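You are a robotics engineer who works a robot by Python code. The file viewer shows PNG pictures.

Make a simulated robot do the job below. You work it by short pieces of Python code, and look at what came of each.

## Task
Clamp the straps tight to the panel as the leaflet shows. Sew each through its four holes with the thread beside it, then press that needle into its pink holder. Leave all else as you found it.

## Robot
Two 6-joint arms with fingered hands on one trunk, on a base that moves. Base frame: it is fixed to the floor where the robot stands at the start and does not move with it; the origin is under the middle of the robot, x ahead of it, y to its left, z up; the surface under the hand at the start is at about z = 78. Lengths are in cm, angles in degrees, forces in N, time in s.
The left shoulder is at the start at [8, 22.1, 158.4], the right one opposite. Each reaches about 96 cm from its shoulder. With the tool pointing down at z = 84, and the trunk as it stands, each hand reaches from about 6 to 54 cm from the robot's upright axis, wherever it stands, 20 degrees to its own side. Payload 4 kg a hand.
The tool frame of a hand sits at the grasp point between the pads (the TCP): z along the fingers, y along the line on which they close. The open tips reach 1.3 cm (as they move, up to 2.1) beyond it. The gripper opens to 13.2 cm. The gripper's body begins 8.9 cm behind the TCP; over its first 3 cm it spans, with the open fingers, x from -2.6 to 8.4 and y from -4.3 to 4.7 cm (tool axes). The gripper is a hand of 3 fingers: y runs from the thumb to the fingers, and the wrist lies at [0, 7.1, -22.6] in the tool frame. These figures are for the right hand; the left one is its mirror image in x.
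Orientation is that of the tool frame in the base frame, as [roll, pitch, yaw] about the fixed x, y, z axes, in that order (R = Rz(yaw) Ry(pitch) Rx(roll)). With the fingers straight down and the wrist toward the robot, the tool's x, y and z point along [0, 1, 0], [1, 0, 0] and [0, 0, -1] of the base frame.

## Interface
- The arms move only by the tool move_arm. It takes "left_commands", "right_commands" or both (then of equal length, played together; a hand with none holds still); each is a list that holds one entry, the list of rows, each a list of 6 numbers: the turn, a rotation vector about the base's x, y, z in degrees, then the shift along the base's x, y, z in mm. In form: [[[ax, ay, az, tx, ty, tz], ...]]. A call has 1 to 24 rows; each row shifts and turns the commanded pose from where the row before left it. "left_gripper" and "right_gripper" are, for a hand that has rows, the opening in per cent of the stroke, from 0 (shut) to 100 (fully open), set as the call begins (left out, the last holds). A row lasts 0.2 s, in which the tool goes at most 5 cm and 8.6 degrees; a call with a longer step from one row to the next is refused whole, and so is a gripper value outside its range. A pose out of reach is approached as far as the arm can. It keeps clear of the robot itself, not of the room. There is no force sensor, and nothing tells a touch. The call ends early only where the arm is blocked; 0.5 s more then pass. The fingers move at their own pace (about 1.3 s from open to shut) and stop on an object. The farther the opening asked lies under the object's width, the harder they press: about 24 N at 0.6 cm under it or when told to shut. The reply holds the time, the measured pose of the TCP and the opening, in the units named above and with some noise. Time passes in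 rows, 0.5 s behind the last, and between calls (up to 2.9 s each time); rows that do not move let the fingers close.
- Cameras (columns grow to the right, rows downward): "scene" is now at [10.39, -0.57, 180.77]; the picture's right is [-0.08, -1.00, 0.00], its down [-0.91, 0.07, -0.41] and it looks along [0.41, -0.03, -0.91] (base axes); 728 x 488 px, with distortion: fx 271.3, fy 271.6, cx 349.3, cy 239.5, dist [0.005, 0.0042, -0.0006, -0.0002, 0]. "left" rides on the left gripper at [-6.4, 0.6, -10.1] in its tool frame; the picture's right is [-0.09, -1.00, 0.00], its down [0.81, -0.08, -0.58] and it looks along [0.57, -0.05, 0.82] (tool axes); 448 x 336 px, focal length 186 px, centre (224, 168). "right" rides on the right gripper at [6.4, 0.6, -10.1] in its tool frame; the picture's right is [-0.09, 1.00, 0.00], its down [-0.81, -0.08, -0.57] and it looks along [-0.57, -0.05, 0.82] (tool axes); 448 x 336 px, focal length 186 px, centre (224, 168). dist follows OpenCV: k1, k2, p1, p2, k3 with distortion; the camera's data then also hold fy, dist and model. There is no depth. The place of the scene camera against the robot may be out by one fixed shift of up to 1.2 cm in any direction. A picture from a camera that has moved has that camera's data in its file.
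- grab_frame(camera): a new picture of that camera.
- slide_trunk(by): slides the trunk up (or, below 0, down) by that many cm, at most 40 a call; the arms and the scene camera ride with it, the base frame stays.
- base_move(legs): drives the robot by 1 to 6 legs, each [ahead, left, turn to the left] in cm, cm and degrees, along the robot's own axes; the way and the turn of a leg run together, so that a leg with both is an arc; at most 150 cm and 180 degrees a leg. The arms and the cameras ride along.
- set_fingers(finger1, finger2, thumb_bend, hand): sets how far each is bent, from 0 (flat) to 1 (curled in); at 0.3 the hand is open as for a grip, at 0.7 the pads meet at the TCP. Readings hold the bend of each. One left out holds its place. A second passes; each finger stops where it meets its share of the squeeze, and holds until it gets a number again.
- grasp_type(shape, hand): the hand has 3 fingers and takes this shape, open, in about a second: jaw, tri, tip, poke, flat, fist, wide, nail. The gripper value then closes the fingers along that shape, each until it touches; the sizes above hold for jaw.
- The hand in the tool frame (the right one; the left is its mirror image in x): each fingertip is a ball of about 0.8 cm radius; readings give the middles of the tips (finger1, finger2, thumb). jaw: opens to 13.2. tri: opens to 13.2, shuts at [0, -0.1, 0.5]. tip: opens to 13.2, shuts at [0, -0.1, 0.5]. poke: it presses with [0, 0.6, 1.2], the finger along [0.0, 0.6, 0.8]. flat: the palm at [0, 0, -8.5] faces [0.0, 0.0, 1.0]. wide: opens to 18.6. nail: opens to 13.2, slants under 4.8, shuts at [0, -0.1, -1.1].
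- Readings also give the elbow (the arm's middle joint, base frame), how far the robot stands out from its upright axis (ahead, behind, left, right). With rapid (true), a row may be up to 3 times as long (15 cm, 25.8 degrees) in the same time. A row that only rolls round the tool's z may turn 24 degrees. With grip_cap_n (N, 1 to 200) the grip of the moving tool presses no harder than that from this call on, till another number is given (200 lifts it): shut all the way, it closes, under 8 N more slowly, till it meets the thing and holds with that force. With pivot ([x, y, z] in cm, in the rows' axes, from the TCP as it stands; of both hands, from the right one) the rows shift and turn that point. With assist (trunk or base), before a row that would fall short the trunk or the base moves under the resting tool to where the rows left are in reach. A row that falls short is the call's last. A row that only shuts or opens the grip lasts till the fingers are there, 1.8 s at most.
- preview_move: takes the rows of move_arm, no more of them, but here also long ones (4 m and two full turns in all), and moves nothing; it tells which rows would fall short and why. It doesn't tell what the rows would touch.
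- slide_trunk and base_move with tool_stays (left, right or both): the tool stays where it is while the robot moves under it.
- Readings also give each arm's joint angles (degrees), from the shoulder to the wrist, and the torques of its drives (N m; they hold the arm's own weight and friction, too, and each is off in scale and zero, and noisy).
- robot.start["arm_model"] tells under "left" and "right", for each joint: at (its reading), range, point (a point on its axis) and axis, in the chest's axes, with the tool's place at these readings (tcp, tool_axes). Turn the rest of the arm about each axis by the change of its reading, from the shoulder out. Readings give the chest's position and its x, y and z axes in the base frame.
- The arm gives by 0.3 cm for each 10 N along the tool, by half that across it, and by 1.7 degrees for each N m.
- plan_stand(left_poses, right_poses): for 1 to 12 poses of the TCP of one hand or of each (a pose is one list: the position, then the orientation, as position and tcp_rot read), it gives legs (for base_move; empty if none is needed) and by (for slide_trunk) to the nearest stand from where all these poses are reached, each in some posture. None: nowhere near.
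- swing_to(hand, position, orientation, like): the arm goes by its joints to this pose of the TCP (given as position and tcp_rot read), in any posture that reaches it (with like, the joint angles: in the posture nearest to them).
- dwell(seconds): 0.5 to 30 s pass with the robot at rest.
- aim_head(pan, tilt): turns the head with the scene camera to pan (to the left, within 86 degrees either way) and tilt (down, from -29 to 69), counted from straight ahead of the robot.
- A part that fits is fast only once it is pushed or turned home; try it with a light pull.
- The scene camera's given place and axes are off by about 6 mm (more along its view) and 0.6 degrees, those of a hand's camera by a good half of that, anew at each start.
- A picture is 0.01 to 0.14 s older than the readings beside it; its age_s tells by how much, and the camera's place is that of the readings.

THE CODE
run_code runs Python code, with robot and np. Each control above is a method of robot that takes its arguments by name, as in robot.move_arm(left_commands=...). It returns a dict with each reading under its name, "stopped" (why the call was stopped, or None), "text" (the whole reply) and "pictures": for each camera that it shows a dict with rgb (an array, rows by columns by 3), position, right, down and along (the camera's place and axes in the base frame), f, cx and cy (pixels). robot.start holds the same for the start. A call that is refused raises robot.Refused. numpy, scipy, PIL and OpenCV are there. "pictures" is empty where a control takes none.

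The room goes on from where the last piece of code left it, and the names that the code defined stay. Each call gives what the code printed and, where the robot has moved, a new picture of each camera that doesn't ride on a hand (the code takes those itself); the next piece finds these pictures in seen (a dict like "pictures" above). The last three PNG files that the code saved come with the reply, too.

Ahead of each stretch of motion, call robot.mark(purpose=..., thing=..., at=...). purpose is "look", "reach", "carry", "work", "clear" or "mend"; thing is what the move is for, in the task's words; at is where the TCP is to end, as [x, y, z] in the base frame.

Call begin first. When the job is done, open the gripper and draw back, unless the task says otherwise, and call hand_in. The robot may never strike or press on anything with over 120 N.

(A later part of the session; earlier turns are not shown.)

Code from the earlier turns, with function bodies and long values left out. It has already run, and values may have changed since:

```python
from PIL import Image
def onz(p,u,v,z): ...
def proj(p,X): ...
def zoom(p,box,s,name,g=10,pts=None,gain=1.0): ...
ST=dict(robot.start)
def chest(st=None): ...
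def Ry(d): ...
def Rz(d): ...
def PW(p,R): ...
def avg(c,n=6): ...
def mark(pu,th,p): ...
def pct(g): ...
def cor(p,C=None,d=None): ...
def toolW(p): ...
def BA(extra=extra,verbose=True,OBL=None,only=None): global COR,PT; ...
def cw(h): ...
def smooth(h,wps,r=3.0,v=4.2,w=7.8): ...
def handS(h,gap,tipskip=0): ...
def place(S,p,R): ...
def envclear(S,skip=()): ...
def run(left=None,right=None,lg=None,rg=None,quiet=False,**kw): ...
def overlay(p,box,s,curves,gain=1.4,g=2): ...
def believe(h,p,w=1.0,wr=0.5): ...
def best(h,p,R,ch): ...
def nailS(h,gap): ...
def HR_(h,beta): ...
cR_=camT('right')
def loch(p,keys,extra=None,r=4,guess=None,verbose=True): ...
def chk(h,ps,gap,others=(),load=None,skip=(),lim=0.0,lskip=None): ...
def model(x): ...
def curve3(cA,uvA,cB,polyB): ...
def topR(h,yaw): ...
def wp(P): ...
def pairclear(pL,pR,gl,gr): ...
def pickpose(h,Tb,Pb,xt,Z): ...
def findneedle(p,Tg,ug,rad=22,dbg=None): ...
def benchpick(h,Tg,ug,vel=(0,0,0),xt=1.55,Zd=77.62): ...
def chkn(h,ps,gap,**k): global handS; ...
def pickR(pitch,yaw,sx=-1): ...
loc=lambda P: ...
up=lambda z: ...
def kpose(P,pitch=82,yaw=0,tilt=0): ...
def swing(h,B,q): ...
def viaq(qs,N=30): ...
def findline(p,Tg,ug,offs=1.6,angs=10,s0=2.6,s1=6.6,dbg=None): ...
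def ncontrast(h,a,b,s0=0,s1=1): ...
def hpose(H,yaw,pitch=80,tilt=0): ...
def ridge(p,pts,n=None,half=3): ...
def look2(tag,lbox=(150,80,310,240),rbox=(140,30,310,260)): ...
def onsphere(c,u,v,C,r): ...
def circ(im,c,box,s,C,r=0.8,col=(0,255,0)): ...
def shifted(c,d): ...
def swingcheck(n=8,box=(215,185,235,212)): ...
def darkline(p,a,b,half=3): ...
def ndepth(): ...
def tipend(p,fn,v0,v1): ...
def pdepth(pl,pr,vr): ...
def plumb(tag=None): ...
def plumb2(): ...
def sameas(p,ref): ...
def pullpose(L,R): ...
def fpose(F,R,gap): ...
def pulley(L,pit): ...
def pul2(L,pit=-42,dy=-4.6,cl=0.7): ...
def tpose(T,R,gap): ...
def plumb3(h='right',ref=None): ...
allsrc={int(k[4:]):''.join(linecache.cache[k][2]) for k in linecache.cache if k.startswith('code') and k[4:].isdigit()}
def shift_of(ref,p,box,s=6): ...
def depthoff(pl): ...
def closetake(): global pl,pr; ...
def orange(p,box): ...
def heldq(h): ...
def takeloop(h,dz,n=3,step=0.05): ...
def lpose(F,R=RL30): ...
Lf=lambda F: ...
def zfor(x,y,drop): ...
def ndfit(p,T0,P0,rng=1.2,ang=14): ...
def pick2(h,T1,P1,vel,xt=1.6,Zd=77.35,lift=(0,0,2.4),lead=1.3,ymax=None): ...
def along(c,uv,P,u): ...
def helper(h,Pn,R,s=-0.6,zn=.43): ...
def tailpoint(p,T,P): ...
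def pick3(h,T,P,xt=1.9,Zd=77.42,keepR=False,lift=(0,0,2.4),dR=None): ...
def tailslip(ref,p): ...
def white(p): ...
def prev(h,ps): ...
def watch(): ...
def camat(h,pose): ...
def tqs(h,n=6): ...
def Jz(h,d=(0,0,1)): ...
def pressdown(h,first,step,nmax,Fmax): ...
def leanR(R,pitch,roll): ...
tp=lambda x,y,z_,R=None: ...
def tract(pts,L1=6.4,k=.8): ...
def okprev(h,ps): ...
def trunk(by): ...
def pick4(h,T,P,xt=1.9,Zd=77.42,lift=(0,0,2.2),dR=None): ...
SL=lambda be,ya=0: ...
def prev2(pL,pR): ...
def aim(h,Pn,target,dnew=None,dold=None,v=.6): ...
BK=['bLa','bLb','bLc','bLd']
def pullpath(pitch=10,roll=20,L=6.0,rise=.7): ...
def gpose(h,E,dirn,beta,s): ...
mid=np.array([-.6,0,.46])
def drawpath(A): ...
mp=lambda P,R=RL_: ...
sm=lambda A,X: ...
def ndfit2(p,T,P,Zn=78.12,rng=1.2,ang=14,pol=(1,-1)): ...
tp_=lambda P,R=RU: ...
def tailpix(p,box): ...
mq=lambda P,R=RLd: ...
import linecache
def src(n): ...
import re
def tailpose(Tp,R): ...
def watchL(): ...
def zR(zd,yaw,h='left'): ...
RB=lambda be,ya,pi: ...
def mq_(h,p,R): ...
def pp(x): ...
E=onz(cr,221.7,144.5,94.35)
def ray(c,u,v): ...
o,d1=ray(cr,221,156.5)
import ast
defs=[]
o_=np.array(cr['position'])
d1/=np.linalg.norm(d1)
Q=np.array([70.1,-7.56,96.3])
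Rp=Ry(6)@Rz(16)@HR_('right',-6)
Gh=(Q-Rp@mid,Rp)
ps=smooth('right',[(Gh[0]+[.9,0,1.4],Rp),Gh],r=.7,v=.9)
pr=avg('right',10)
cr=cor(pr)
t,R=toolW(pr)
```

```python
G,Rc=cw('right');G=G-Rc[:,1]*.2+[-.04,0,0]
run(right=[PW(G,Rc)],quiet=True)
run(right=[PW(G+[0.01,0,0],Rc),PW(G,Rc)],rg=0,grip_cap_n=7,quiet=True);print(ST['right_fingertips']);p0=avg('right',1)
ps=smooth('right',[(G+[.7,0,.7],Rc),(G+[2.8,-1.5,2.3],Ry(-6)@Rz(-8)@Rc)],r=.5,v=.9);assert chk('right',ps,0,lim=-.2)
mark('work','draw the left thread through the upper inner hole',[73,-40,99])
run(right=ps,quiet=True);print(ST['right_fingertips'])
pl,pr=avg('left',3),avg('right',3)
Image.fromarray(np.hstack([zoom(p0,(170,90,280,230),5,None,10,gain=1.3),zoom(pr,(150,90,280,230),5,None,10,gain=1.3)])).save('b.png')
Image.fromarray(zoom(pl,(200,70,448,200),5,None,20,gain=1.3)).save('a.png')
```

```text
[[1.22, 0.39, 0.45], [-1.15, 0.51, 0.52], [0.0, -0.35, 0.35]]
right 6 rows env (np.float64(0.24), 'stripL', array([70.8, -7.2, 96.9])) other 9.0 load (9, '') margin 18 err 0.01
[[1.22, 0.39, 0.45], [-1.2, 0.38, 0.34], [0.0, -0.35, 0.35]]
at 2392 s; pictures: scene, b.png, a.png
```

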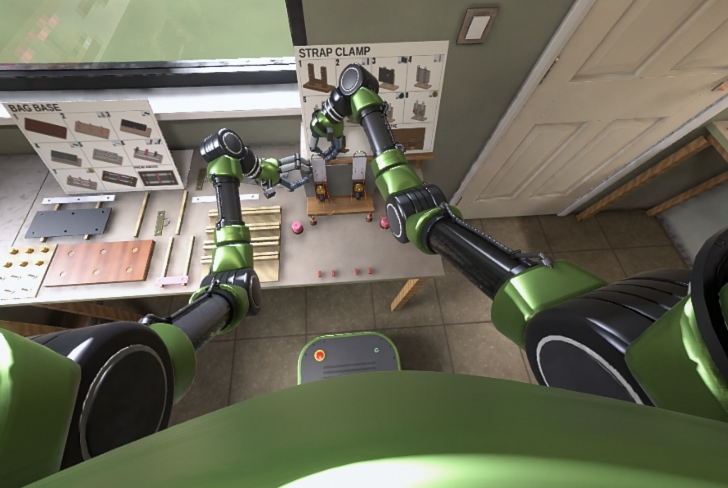

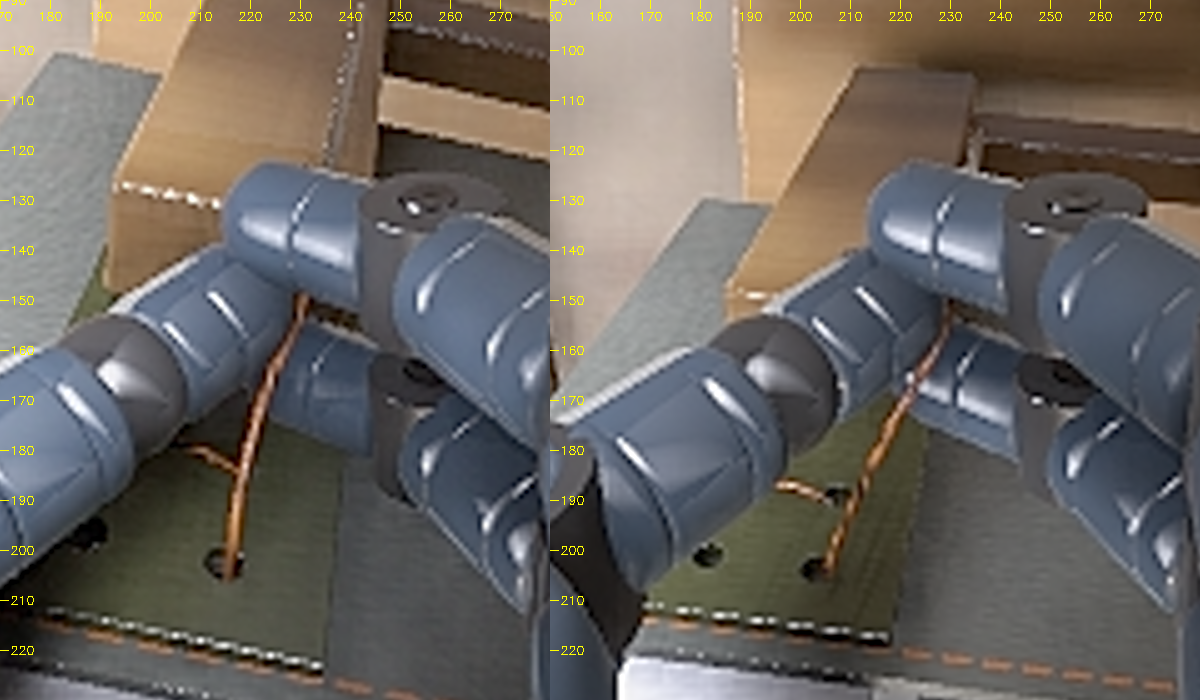

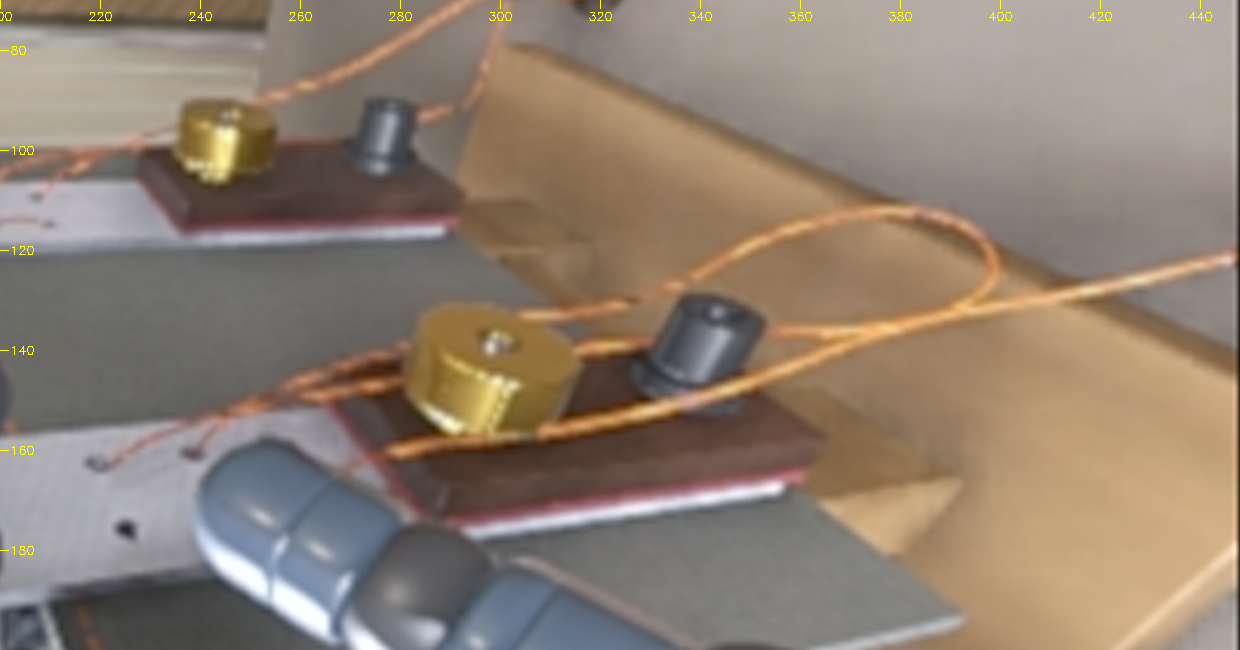

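```python
RD=Ry(-8)@Rz(0)@HR_('right',-8)
ps=smooth('right',[((74.0,-11,99.4),Ry(-3)@Rz(5)@HR_('right',-6)),((73.8,-21,99.6),RD)],r=2,v=1.8)
assert chk('right',ps,0,lim=.2) and okprev('right',ps)
run(right=ps);print(ST['right_fingertips'])
pl,pr=avg('left',3),avg('right',4)
Image.fromarray(zoom(pr,(60,60,300,260),4.5,None,20,gain=1.4)).save('b.png')
Image.fromarray(zoom(pl,(200,70,448,200),5,None,20,gain=1.3)).save('a.png')
```

```text
right 8 rows env (np.float64(2.49), 'ring2R', array([ 73.8, -20.1,  99.6])) other 9.0 load (9, '') margin 19 err 0.01
prev ok
t 2393.8
right W [ 73.95 -21.1   99.59] err [ 0.15 -0.1  -0.01] rot err [-0.21 -0.03 -0.1 ] gap 0.0 q [ -2.7  33.5  78.2  47.5 -96.4 102.3]
[[1.22, 0.39, 0.45], [-1.2, 0.38, 0.34], [0.0, -0.35, 0.35]]
at 2394 s; pictures: scene, b.png, a.png
```

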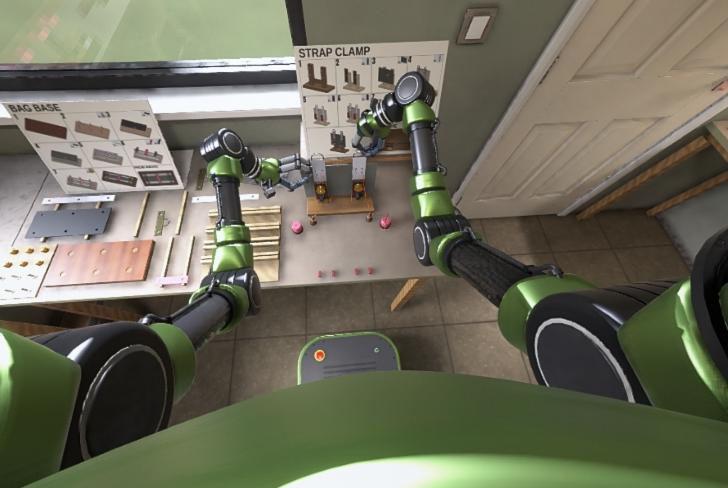

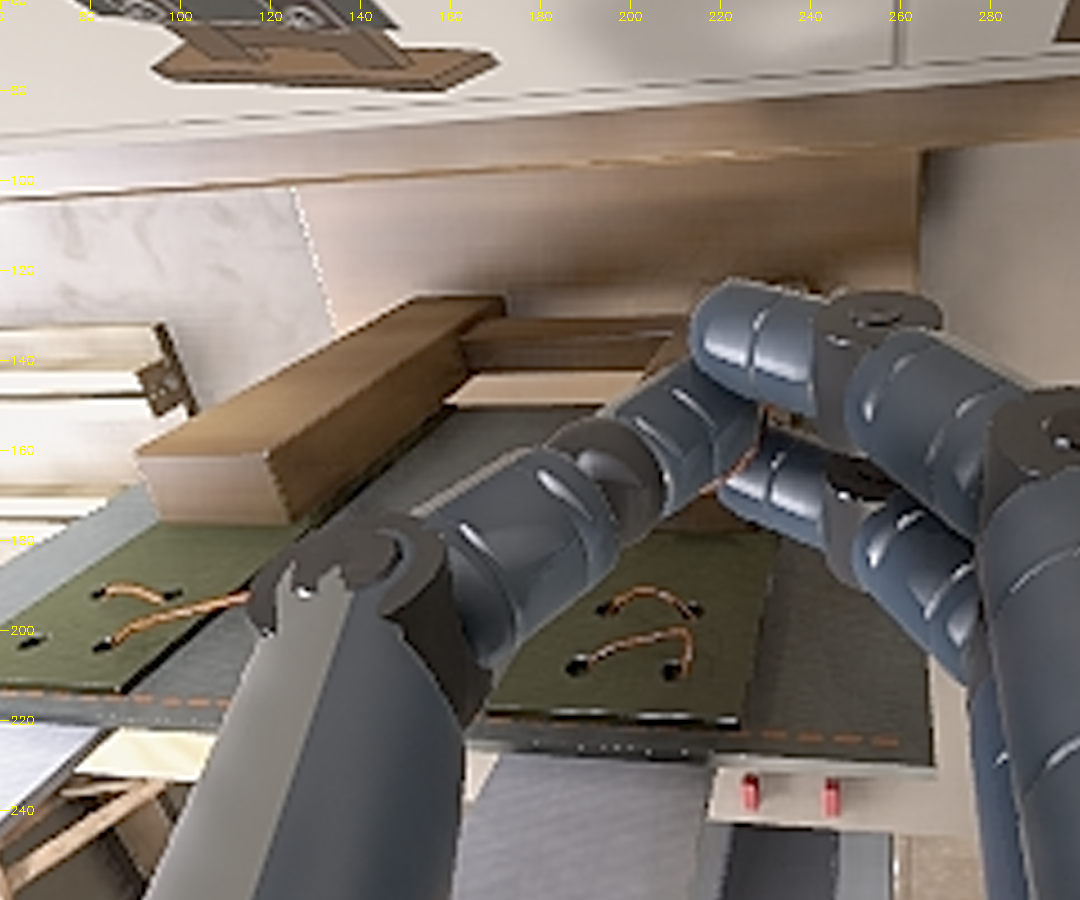

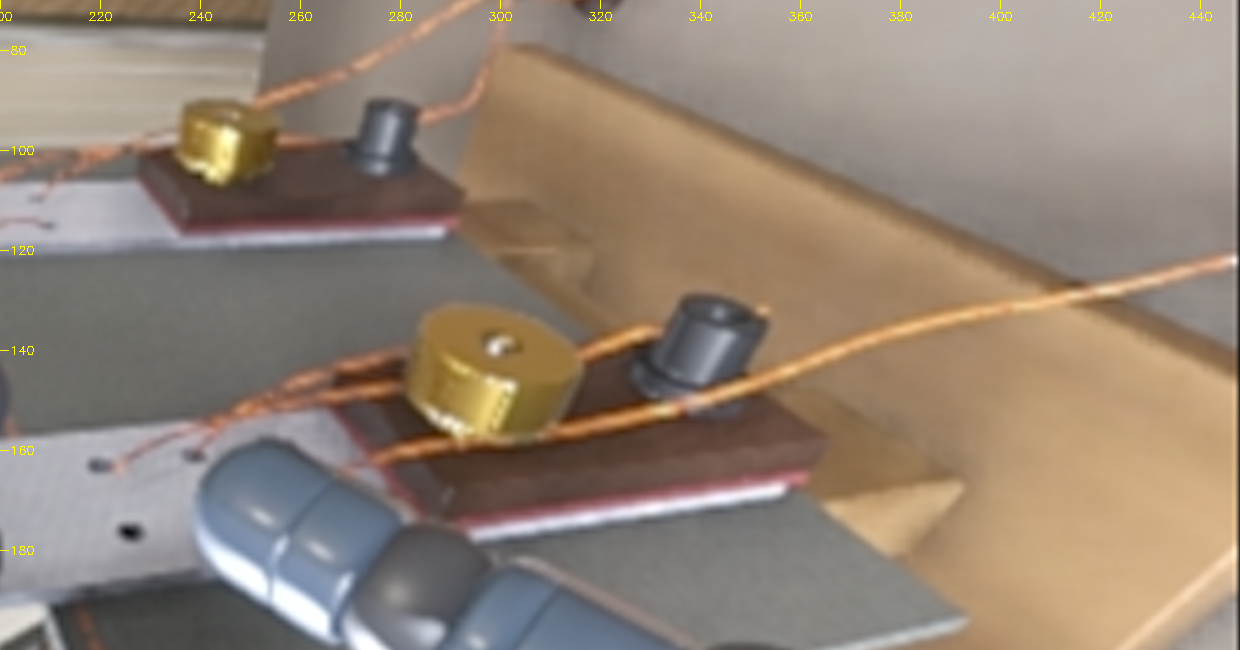

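```python
ps=smooth('right',[((73.5,-30,99.6),RD),((70.5,-42,98),Ry(-12)@Rz(3)@HR_('right',-8))],r=3,v=2.2)
assert chk('right',ps,0,lim=.2) and okprev('right',ps)
run(right=ps);print(ST['right_fingertips'])
pl,pr=avg('left',3),avg('right',4);ps_=avg('scene',10)
Image.fromarray(np.hstack([zoom(pl,(150,0,448,240),3,None,20,gain=1.3),zoom(pr,(100,40,400,280),3,None,20,gain=1.3)])).save('b.png')
Image.fromarray(zoom(ps_,(380,140,460,220),11,None,10)).save('a.png')
```

```text
right 11 rows env (np.float64(2.64), 'ring2R', array([ 73.8, -21.5,  99.6])) other 9.0 load (9, '') margin 4 err 0.00
prev ok
t 2397.0
right W [ 70.58 -42.17  98.  ] err [ 0.08 -0.17  0.  ] rot err [-0.03  0.35 -0.37] gap 0.0 q [  19.3   30.5   80.1   52.1 -110.9   83.3]
[[1.22, 0.39, 0.45], [-1.21, 0.32, 0.45], [0.01, -0.29, 0.21]]
at 2397 s; pictures: scene, b.png, a.png
```

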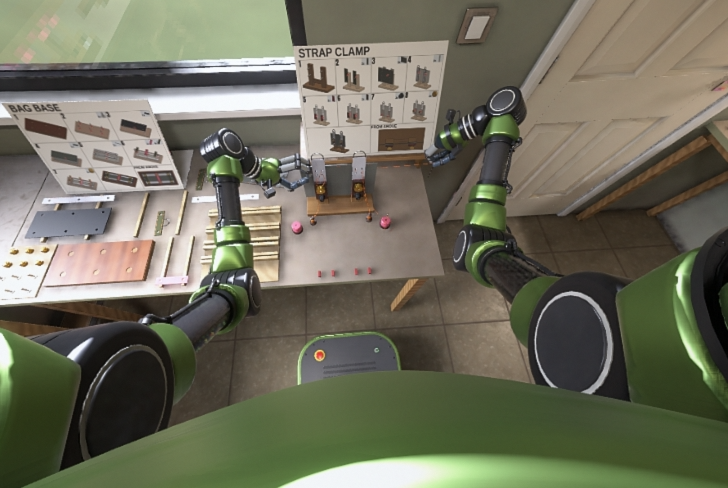

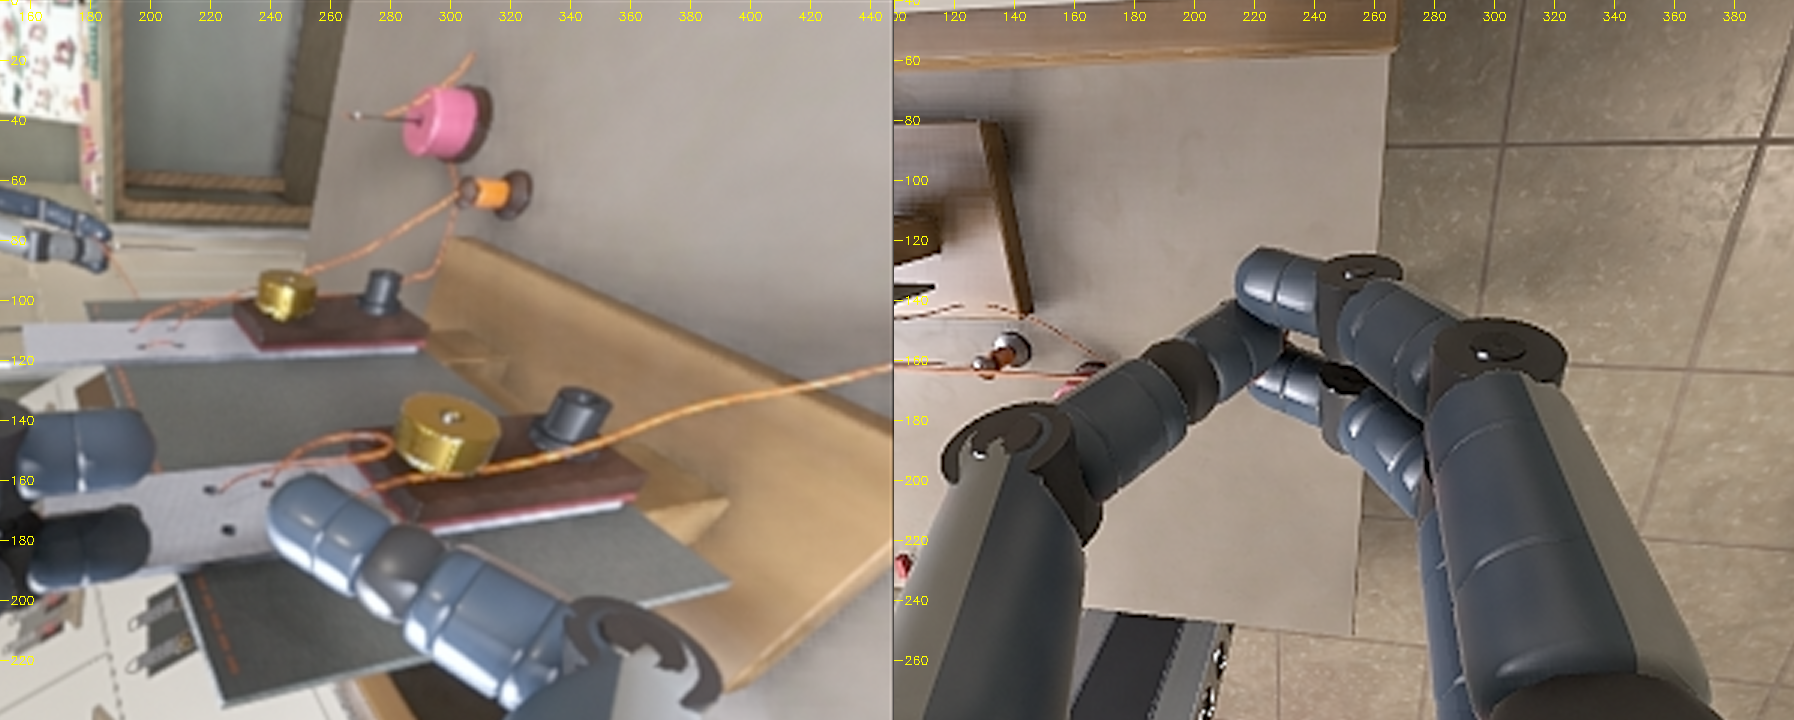

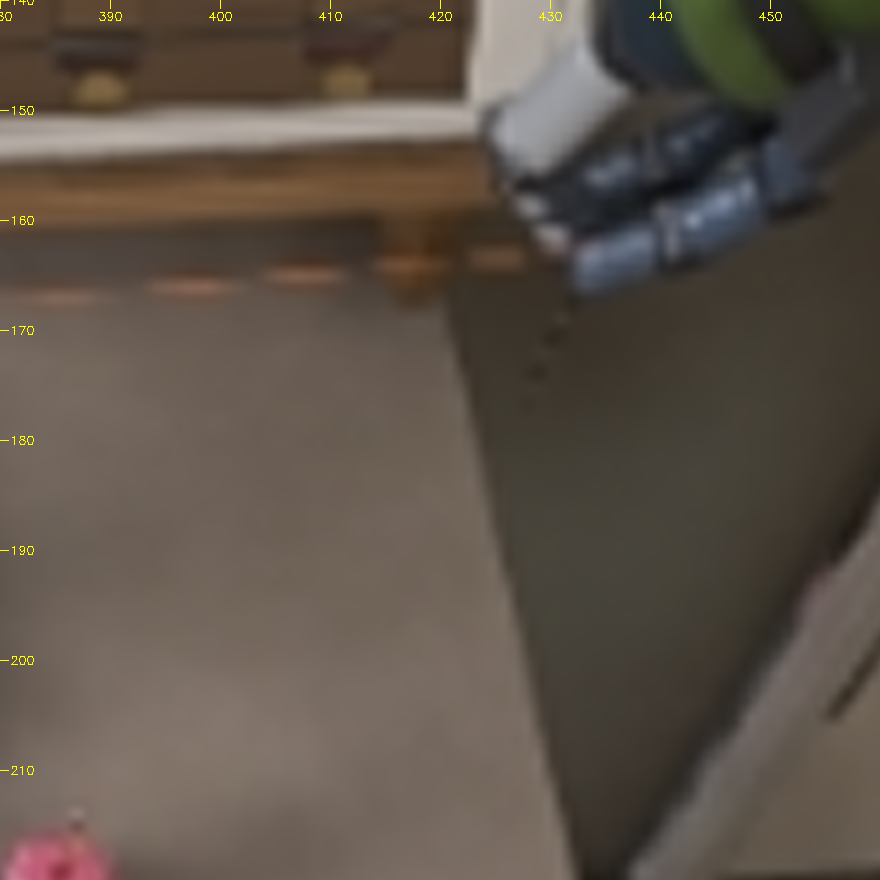

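```python
RL_=Ry(-22)@Rz(10)@HR_('right',-8)
P0=np.array([59.8,-40.6]);dd=np.array([np.cos(np.radians(22)),np.sin(np.radians(22))])
arc=[mp((*(P0+dd*8.2*np.sin(np.radians(a))),78+7.75*np.cos(np.radians(a))),RL_) for a in (12,25,40,55,68,80)]
ps=smooth('right',[mp((64.5,-41.8,93.5),Ry(-19)@Rz(6)@HR_('right',-8)),mp((*P0,88.5),RL_),mp((*(P0+.3*dd),86.2),RL_)]+arc,r=1.5,v=1.3)
assert chk('right',ps,0,lim=.1) and okprev('right',ps)
mark('carry','left needle: lay it on the bench to pick it up by its eye end',arc[-1][0])
run(right=ps)
pr=avg('right',4);ps_=avg('scene',6)
Image.fromarray(zoom(pr,(100,80,340,316),3.8,None,20,gain=1.3)).save('b.png')
```

```text
right 22 rows env (np.float64(0.25), 'table', array([ 67.7, -37.5,  80. ])) other 9.0 load (9, '') margin 4 err 0.01
prev ok
t 2402.8
right W [ 67.75 -37.71  79.97] err [ 0.08 -0.17 -0.03] rot err [ 0.08  0.05 -0.01] gap 0.0 q [ 16.2  18.4  67.7  48.  -91.1  53.8]
at 2403 s; pictures: scene, b.png
```

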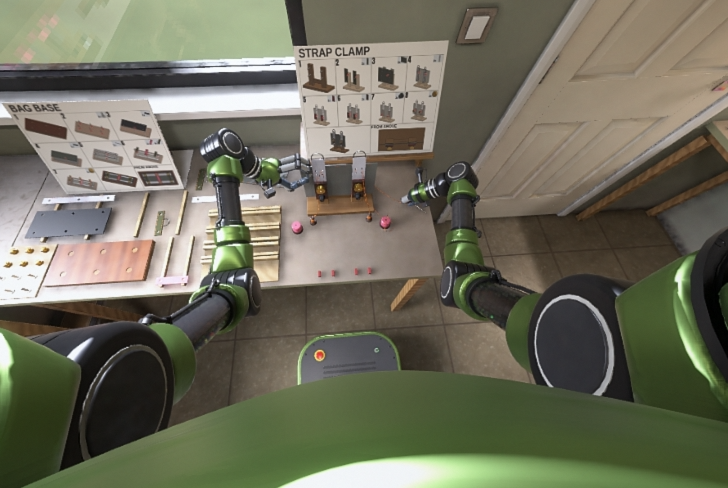

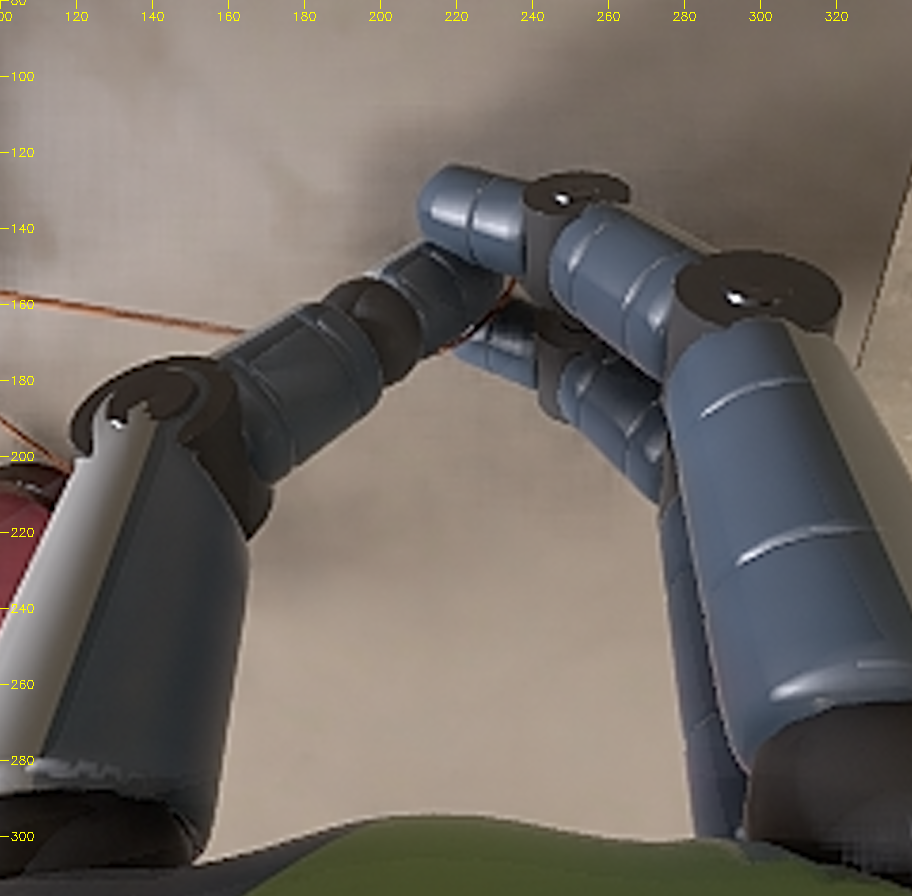

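```python
pr['d']=np.zeros(6);cr=cor(pr);print(proj(cr,np.array([[59.8,-40.6,78.1],[63,-39.3,78.6]])))
ps_=avg('scene',20);pl=avg('left',10)
Image.fromarray(zoom(ps_,(385,170,445,230),15,None,10,gain=1.6)).save('a.png')
Image.fromarray(zoom(pl,(230,0,330,110),9,None,10,gain=1.3)).save('b.png')
pr=avg('right',16);Image.fromarray(zoom(pr,(200,110,330,300),5,None,10,gain=1.7)).save('c.png')
```

```text
[[245.55 245.27]
 [235.68 212.22]]
at 2408 s; pictures: a.png, b.png, c.png
```

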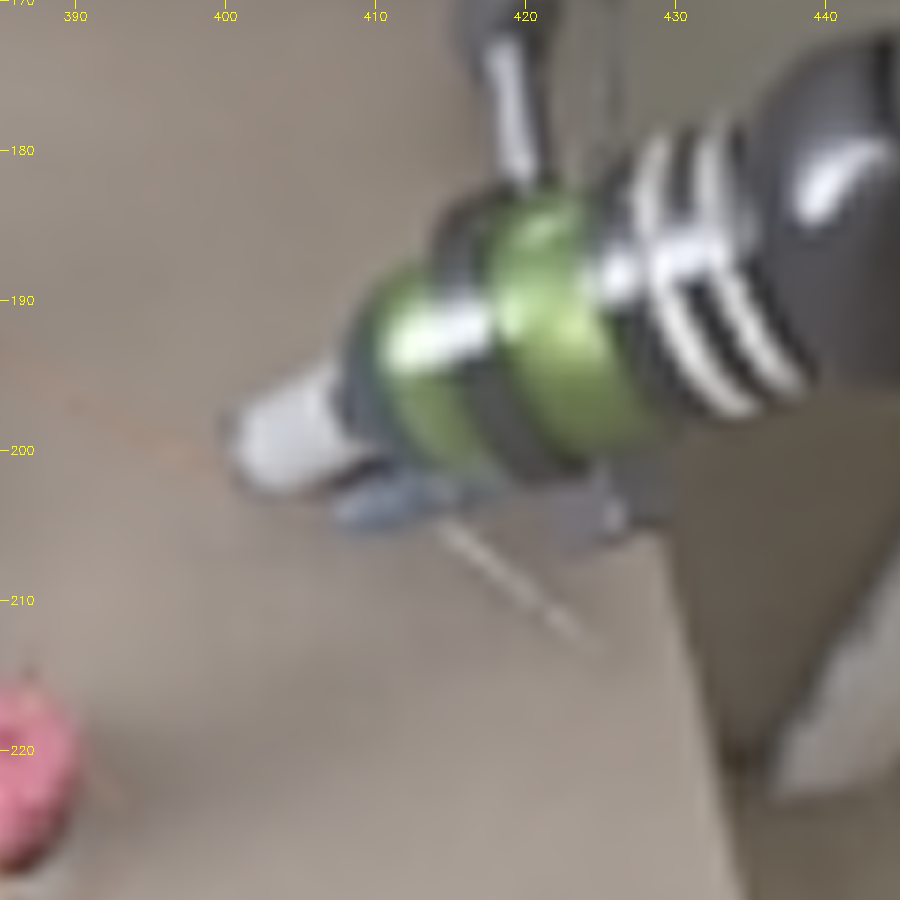

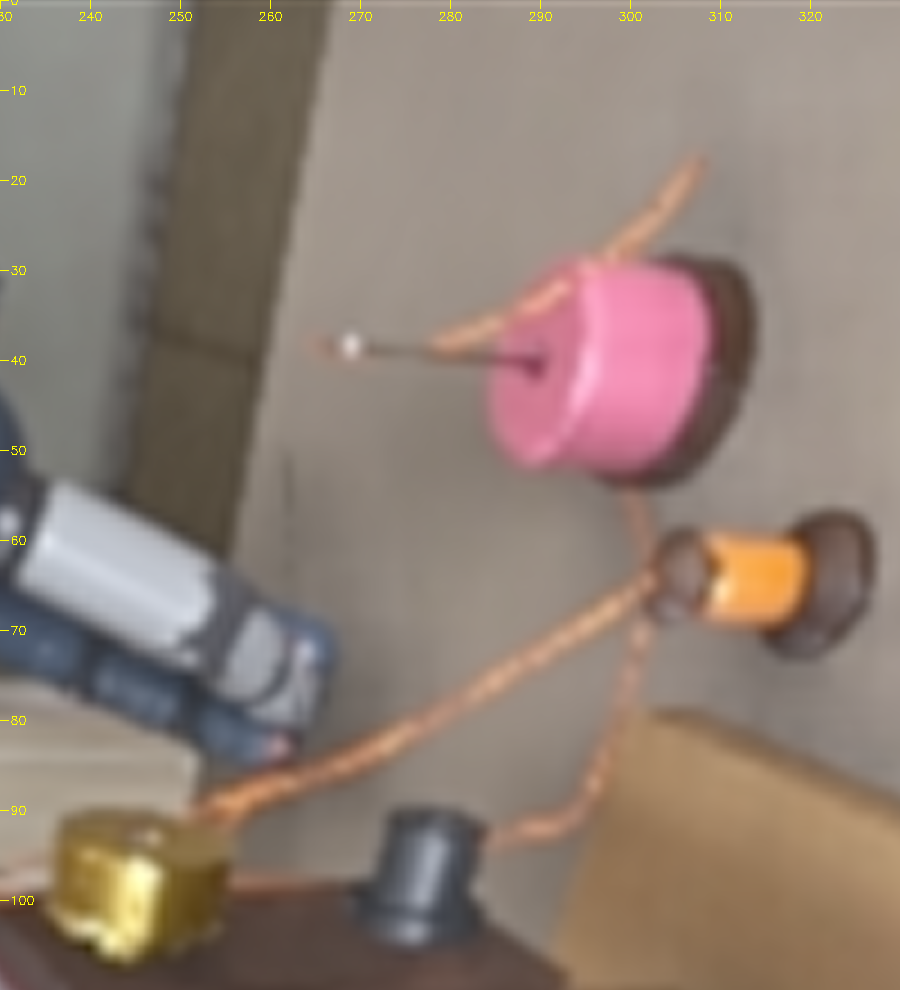

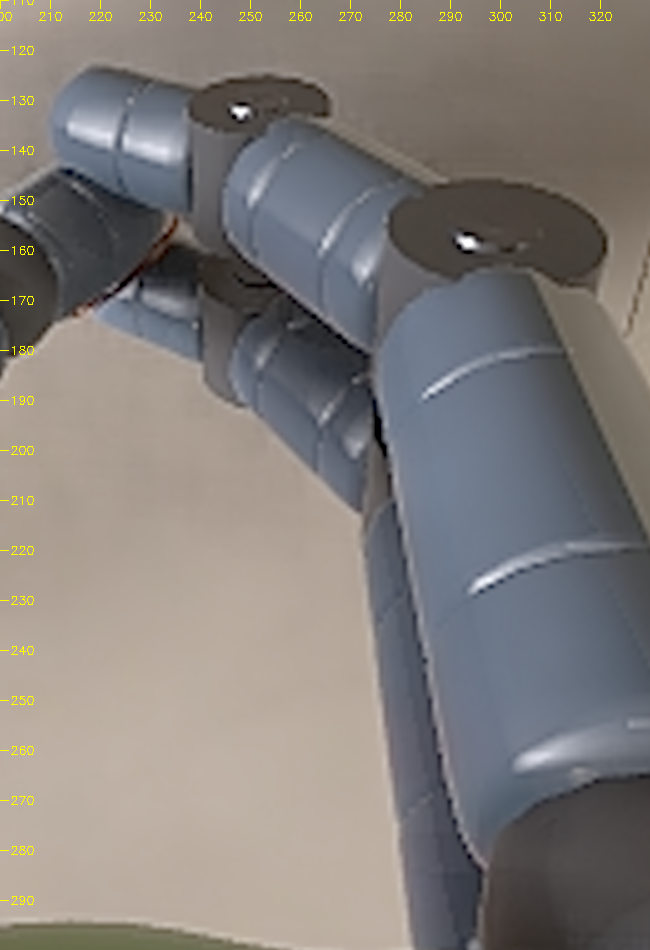

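```python
cs=cor(ps_);pl['d']=np.zeros(6);cl=cor(pl)
Pq=onz(cs,424.5,213.2,78.1);Pm=onz(cs,414.5,205,78.5);print(Pq,Pm,onz(cl,262,50,78.1),'edge',onz(cs,429.5,207,78),onz(cs,432,222,78),onz(cr,327,176,78),onz(cr,339,127,78))
t,R=toolW(pr);print(t+R@mid)
for psi in (35,45,55):
    u_=np.array([np.cos(np.radians(psi)),np.sin(np.radians(psi)),0]);T_=np.array([68.5,-35.5,78.1]);G=pickpose('right',T_,T_-7.2*u_,1.85,77.5);print(psi,best('right',*G,chest())[:36],envclear(place(nailS('right',2),*G),('table',)),envclear(place(handS('right',13),G[0]+[0,0,5],G[1])))
```

```text
[ 63.03 -43.12  78.1 ] [ 66.49 -39.95  78.5 ] [ 62.86 -42.85  78.1 ] edge [ 65.56 -45.48  78.  ] [ 59.31 -45.17  78.  ] [ 66.89 -45.64  78.  ] [ 70.51 -45.52  78.  ]
[ 67.36 -37.75  79.31]
35 [9, 41, 28, 29, -98, 44] m17 | [9, 4 (np.float64(2.6713680009547596), 'holdR') (np.float64(1.0274139521281747), 'holdR')
45 unreach (np.float64(2.9758177526378624), 'leaf') (np.float64(1.3591949826498892), 'holdR')
55 unreach (np.float64(2.232122954411391), 'leaf') (np.float64(2.3685527673389926), 'holdR')
at 2408 s; pictures: none, as the robot has not moved
```

```python
Pt=np.array([63.0,-43.0,78.1])
for dz in (0,-4):
  ch=(chest()[0]+[0,0,dz],chest()[1])
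  for psi in (41,32,25,18,10):
    u_=np.array([np.cos(np.radians(psi)),np.sin(np.radians(psi)),0]);T_=Pt+7.22*u_;G=pickpose('right',T_,Pt,1.85,77.4);print(dz,psi,T_.round(1),best('right',*G,ch)[:36],'%.1f %s'%envclear(place(nailS('right',2),*G),('table',)))
```

```text
0 41 [ 68.4 -38.3  78.1] unreach 3.2 shelf
0 32 [ 69.1 -39.2  78.1] unreach 2.5 shelf
0 25 [ 69.5 -39.9  78.1] [13, 46, 18, 31, -91, 46] m16 | [13, 2.1 shelf
0 18 [ 69.9 -40.8  78.1] [14, 43, 24, 33, -91, 52] m22 | [14, 1.9 shelf
0 10 [ 70.1 -41.7  78.1] [15, 40, 30, 36, -89, 59] m25 | [15, 1.8 shelf
-4 41 [ 68.4 -38.3  78.1] [11, 39, 39, 26, -109, 41] m5 | [11, 3.2 shelf
-4 32 [ 69.1 -39.2  78.1] [12, 39, 40, 29, -106, 48] m8 | [12, 2.5 shelf
-4 25 [ 69.5 -39.9  78.1] [13, 38, 41, 32, -104, 53] m11 | [13 2.1 shelf
-4 18 [ 69.9 -40.8  78.1] [14, 37, 43, 34, -101, 59] m13 | [14 1.9 shelf
-4 10 [ 70.1 -41.7  78.1] [15, 35, 46, 36, -98, 65] m16 | [15, 1.8 shelf
at 2408 s; pictures: none, as the robot has not moved
```

```python
G,Rc=cw('right')
ps=smooth('right',[(G+[1.0,-1.4,-.05],Rc),(G+[1.6,-2.9,-.1],Rc)],r=.8,v=.8);assert chk('right',ps,0,lim=.05)
mark('carry','left needle: lay it on the bench to pick it up by its eye end',G+[1.6,-2.9,-.1])
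run(right=ps)
pr=avg('right',6);ps_=avg('scene',16)
Image.fromarray(zoom(ps_,(385,170,445,230),13,None,10,gain=1.6)).save('a.png')
Image.fromarray(zoom(pr,(100,80,340,316),3.5,None,20,gain=1.3)).save('b.png')
```

```text
right 6 rows env (np.float64(0.15), 'table', array([ 69.3, -40.4,  79.9])) other 9.0 load (9, '') margin 24 err 0.01
t 2409.9
right W [ 69.36 -40.54  79.97] err [ 0.08 -0.1   0.08] rot err [ 0.09  0.11 -0.04] gap 0.0 q [ 18.8  22.9  60.8  47.7 -91.4  50.3]
at 2410 s; pictures: scene, a.png, b.png
```

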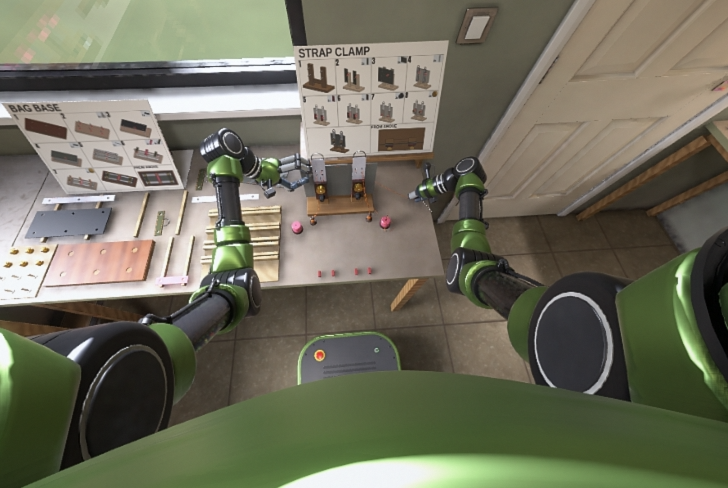

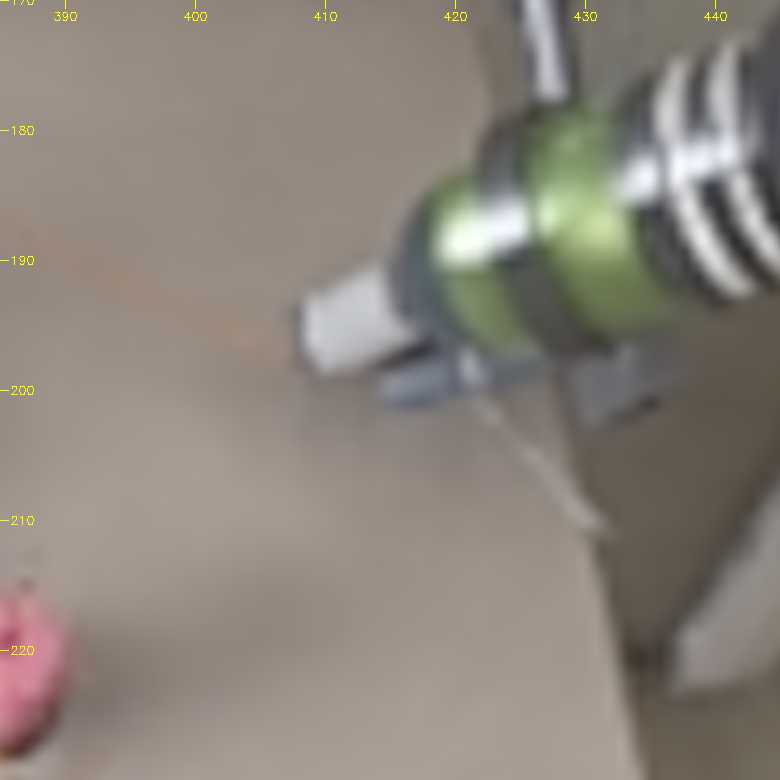

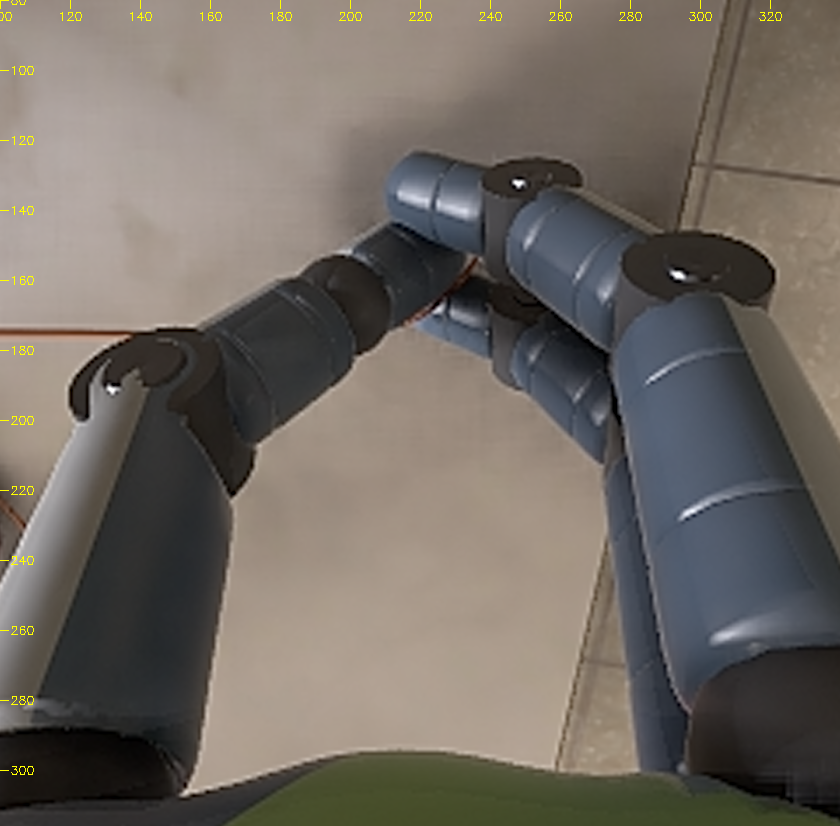

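```python
G,Rc=cw('right');R2=Rz(-24)@Rc
ps=smooth('right',[mp((67.3,-38.8,79.7),Rz(-12)@Rc),mp((65.3,-37.6,79.25),R2)],r=1,v=.9,w=4);assert chk('right',ps,0,lim=.05) and okprev('right',ps)
mark('carry','left needle: lay it on the bench to pick it up by its eye end',wp(ps[-1])[0])
run(right=ps)
pr=avg('right',6);ps_=avg('scene',16)
Image.fromarray(zoom(ps_,(385,175,445,235),13,None,10,gain=1.6)).save('a.png')
Image.fromarray(zoom(pr,(100,80,340,316),3.5,None,20,gain=1.3)).save('b.png')
```

```text
right 7 rows env (np.float64(0.16), 'table', array([ 65.7, -37.7,  79.9])) other 9.0 load (9, '') margin 25 err 0.00
prev ok
t 2415.2
right W [ 65.77 -37.87  79.92] err [ 0.1  -0.15  0.03] rot err [-0.28  0.31  0.04] gap 0.0 q [ 13.7   8.1  81.6  45.8 -74.   74.6]
at 2416 s; pictures: scene, a.png, b.png
```

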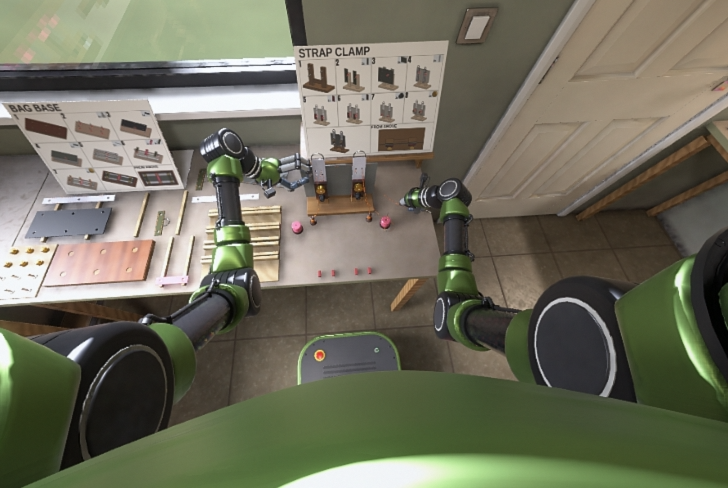

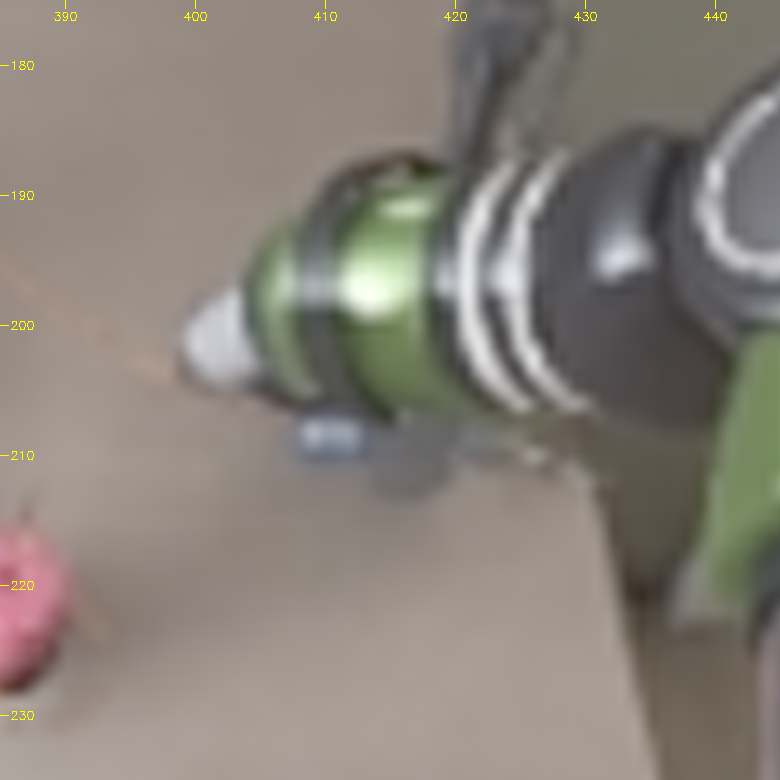

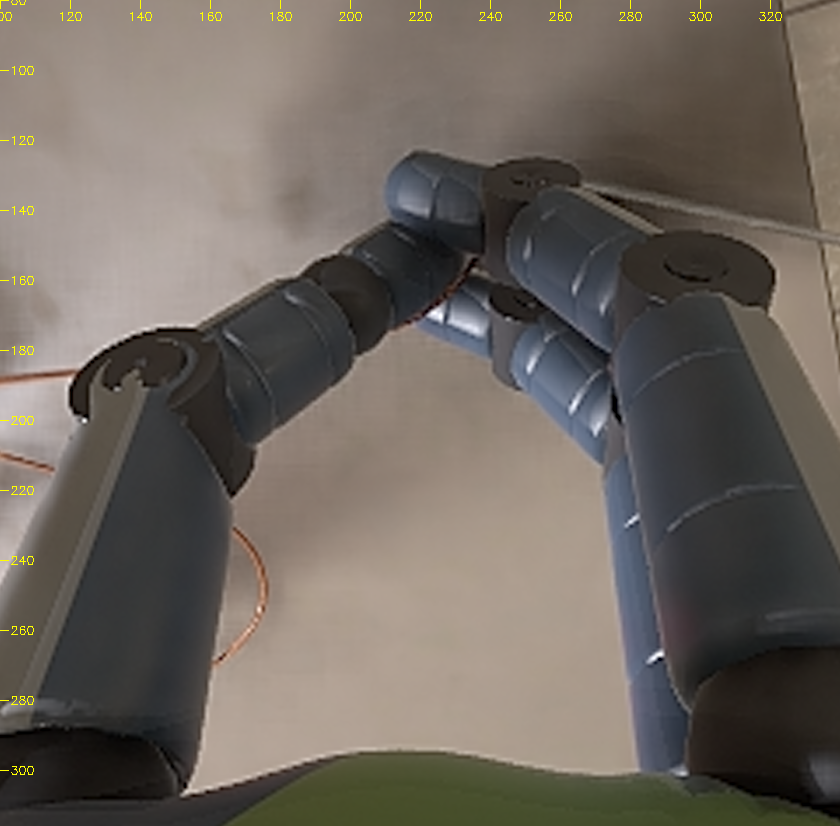

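```python
RL2=Ry(-22)@Rz(0)@HR_('right',-8)
P0=np.array([57.0,-39.3])
ps=smooth('right',[mp((64.2,-38,84),Rz(-8)@RL2),mp((61.5,-38.8,88.6),RL2),mp((*P0,88.8),RL2)],r=2,v=1.2,w=4);assert chk('right',ps,0,lim=.05) and okprev('right',ps)
mark('mend','left needle: lift it off the edge and lay it down again',wp(ps[-1])[0])
run(right=ps)
pr=avg('right',4);ps_=avg('scene',12);pl=avg('left',8)
Image.fromarray(zoom(ps_,(390,180,450,240),13,None,10,gain=1.6)).save('a.png')
Image.fromarray(np.hstack([zoom(pl,(210,0,320,110),7,None,10,gain=1.3),zoom(pr,(130,90,350,310),3.5,None,20,gain=1.3)])).save('b.png')
```

```text
right 14 rows env (np.float64(0.42), 'table', array([ 65.6, -37.7,  80.2])) other 9.0 load (9, '') margin 13 err 0.01
prev ok
t 2422.5
right W [ 57.45 -39.53  89.44] err [ 0.07 -0.17 -0.  ] rot err [ 0.01 -0.07 -0.01] gap 0.0 q [  23.5    1.3  104.4   53.4 -102.4   71.4]
at 2423 s; pictures: scene, a.png, b.png
```

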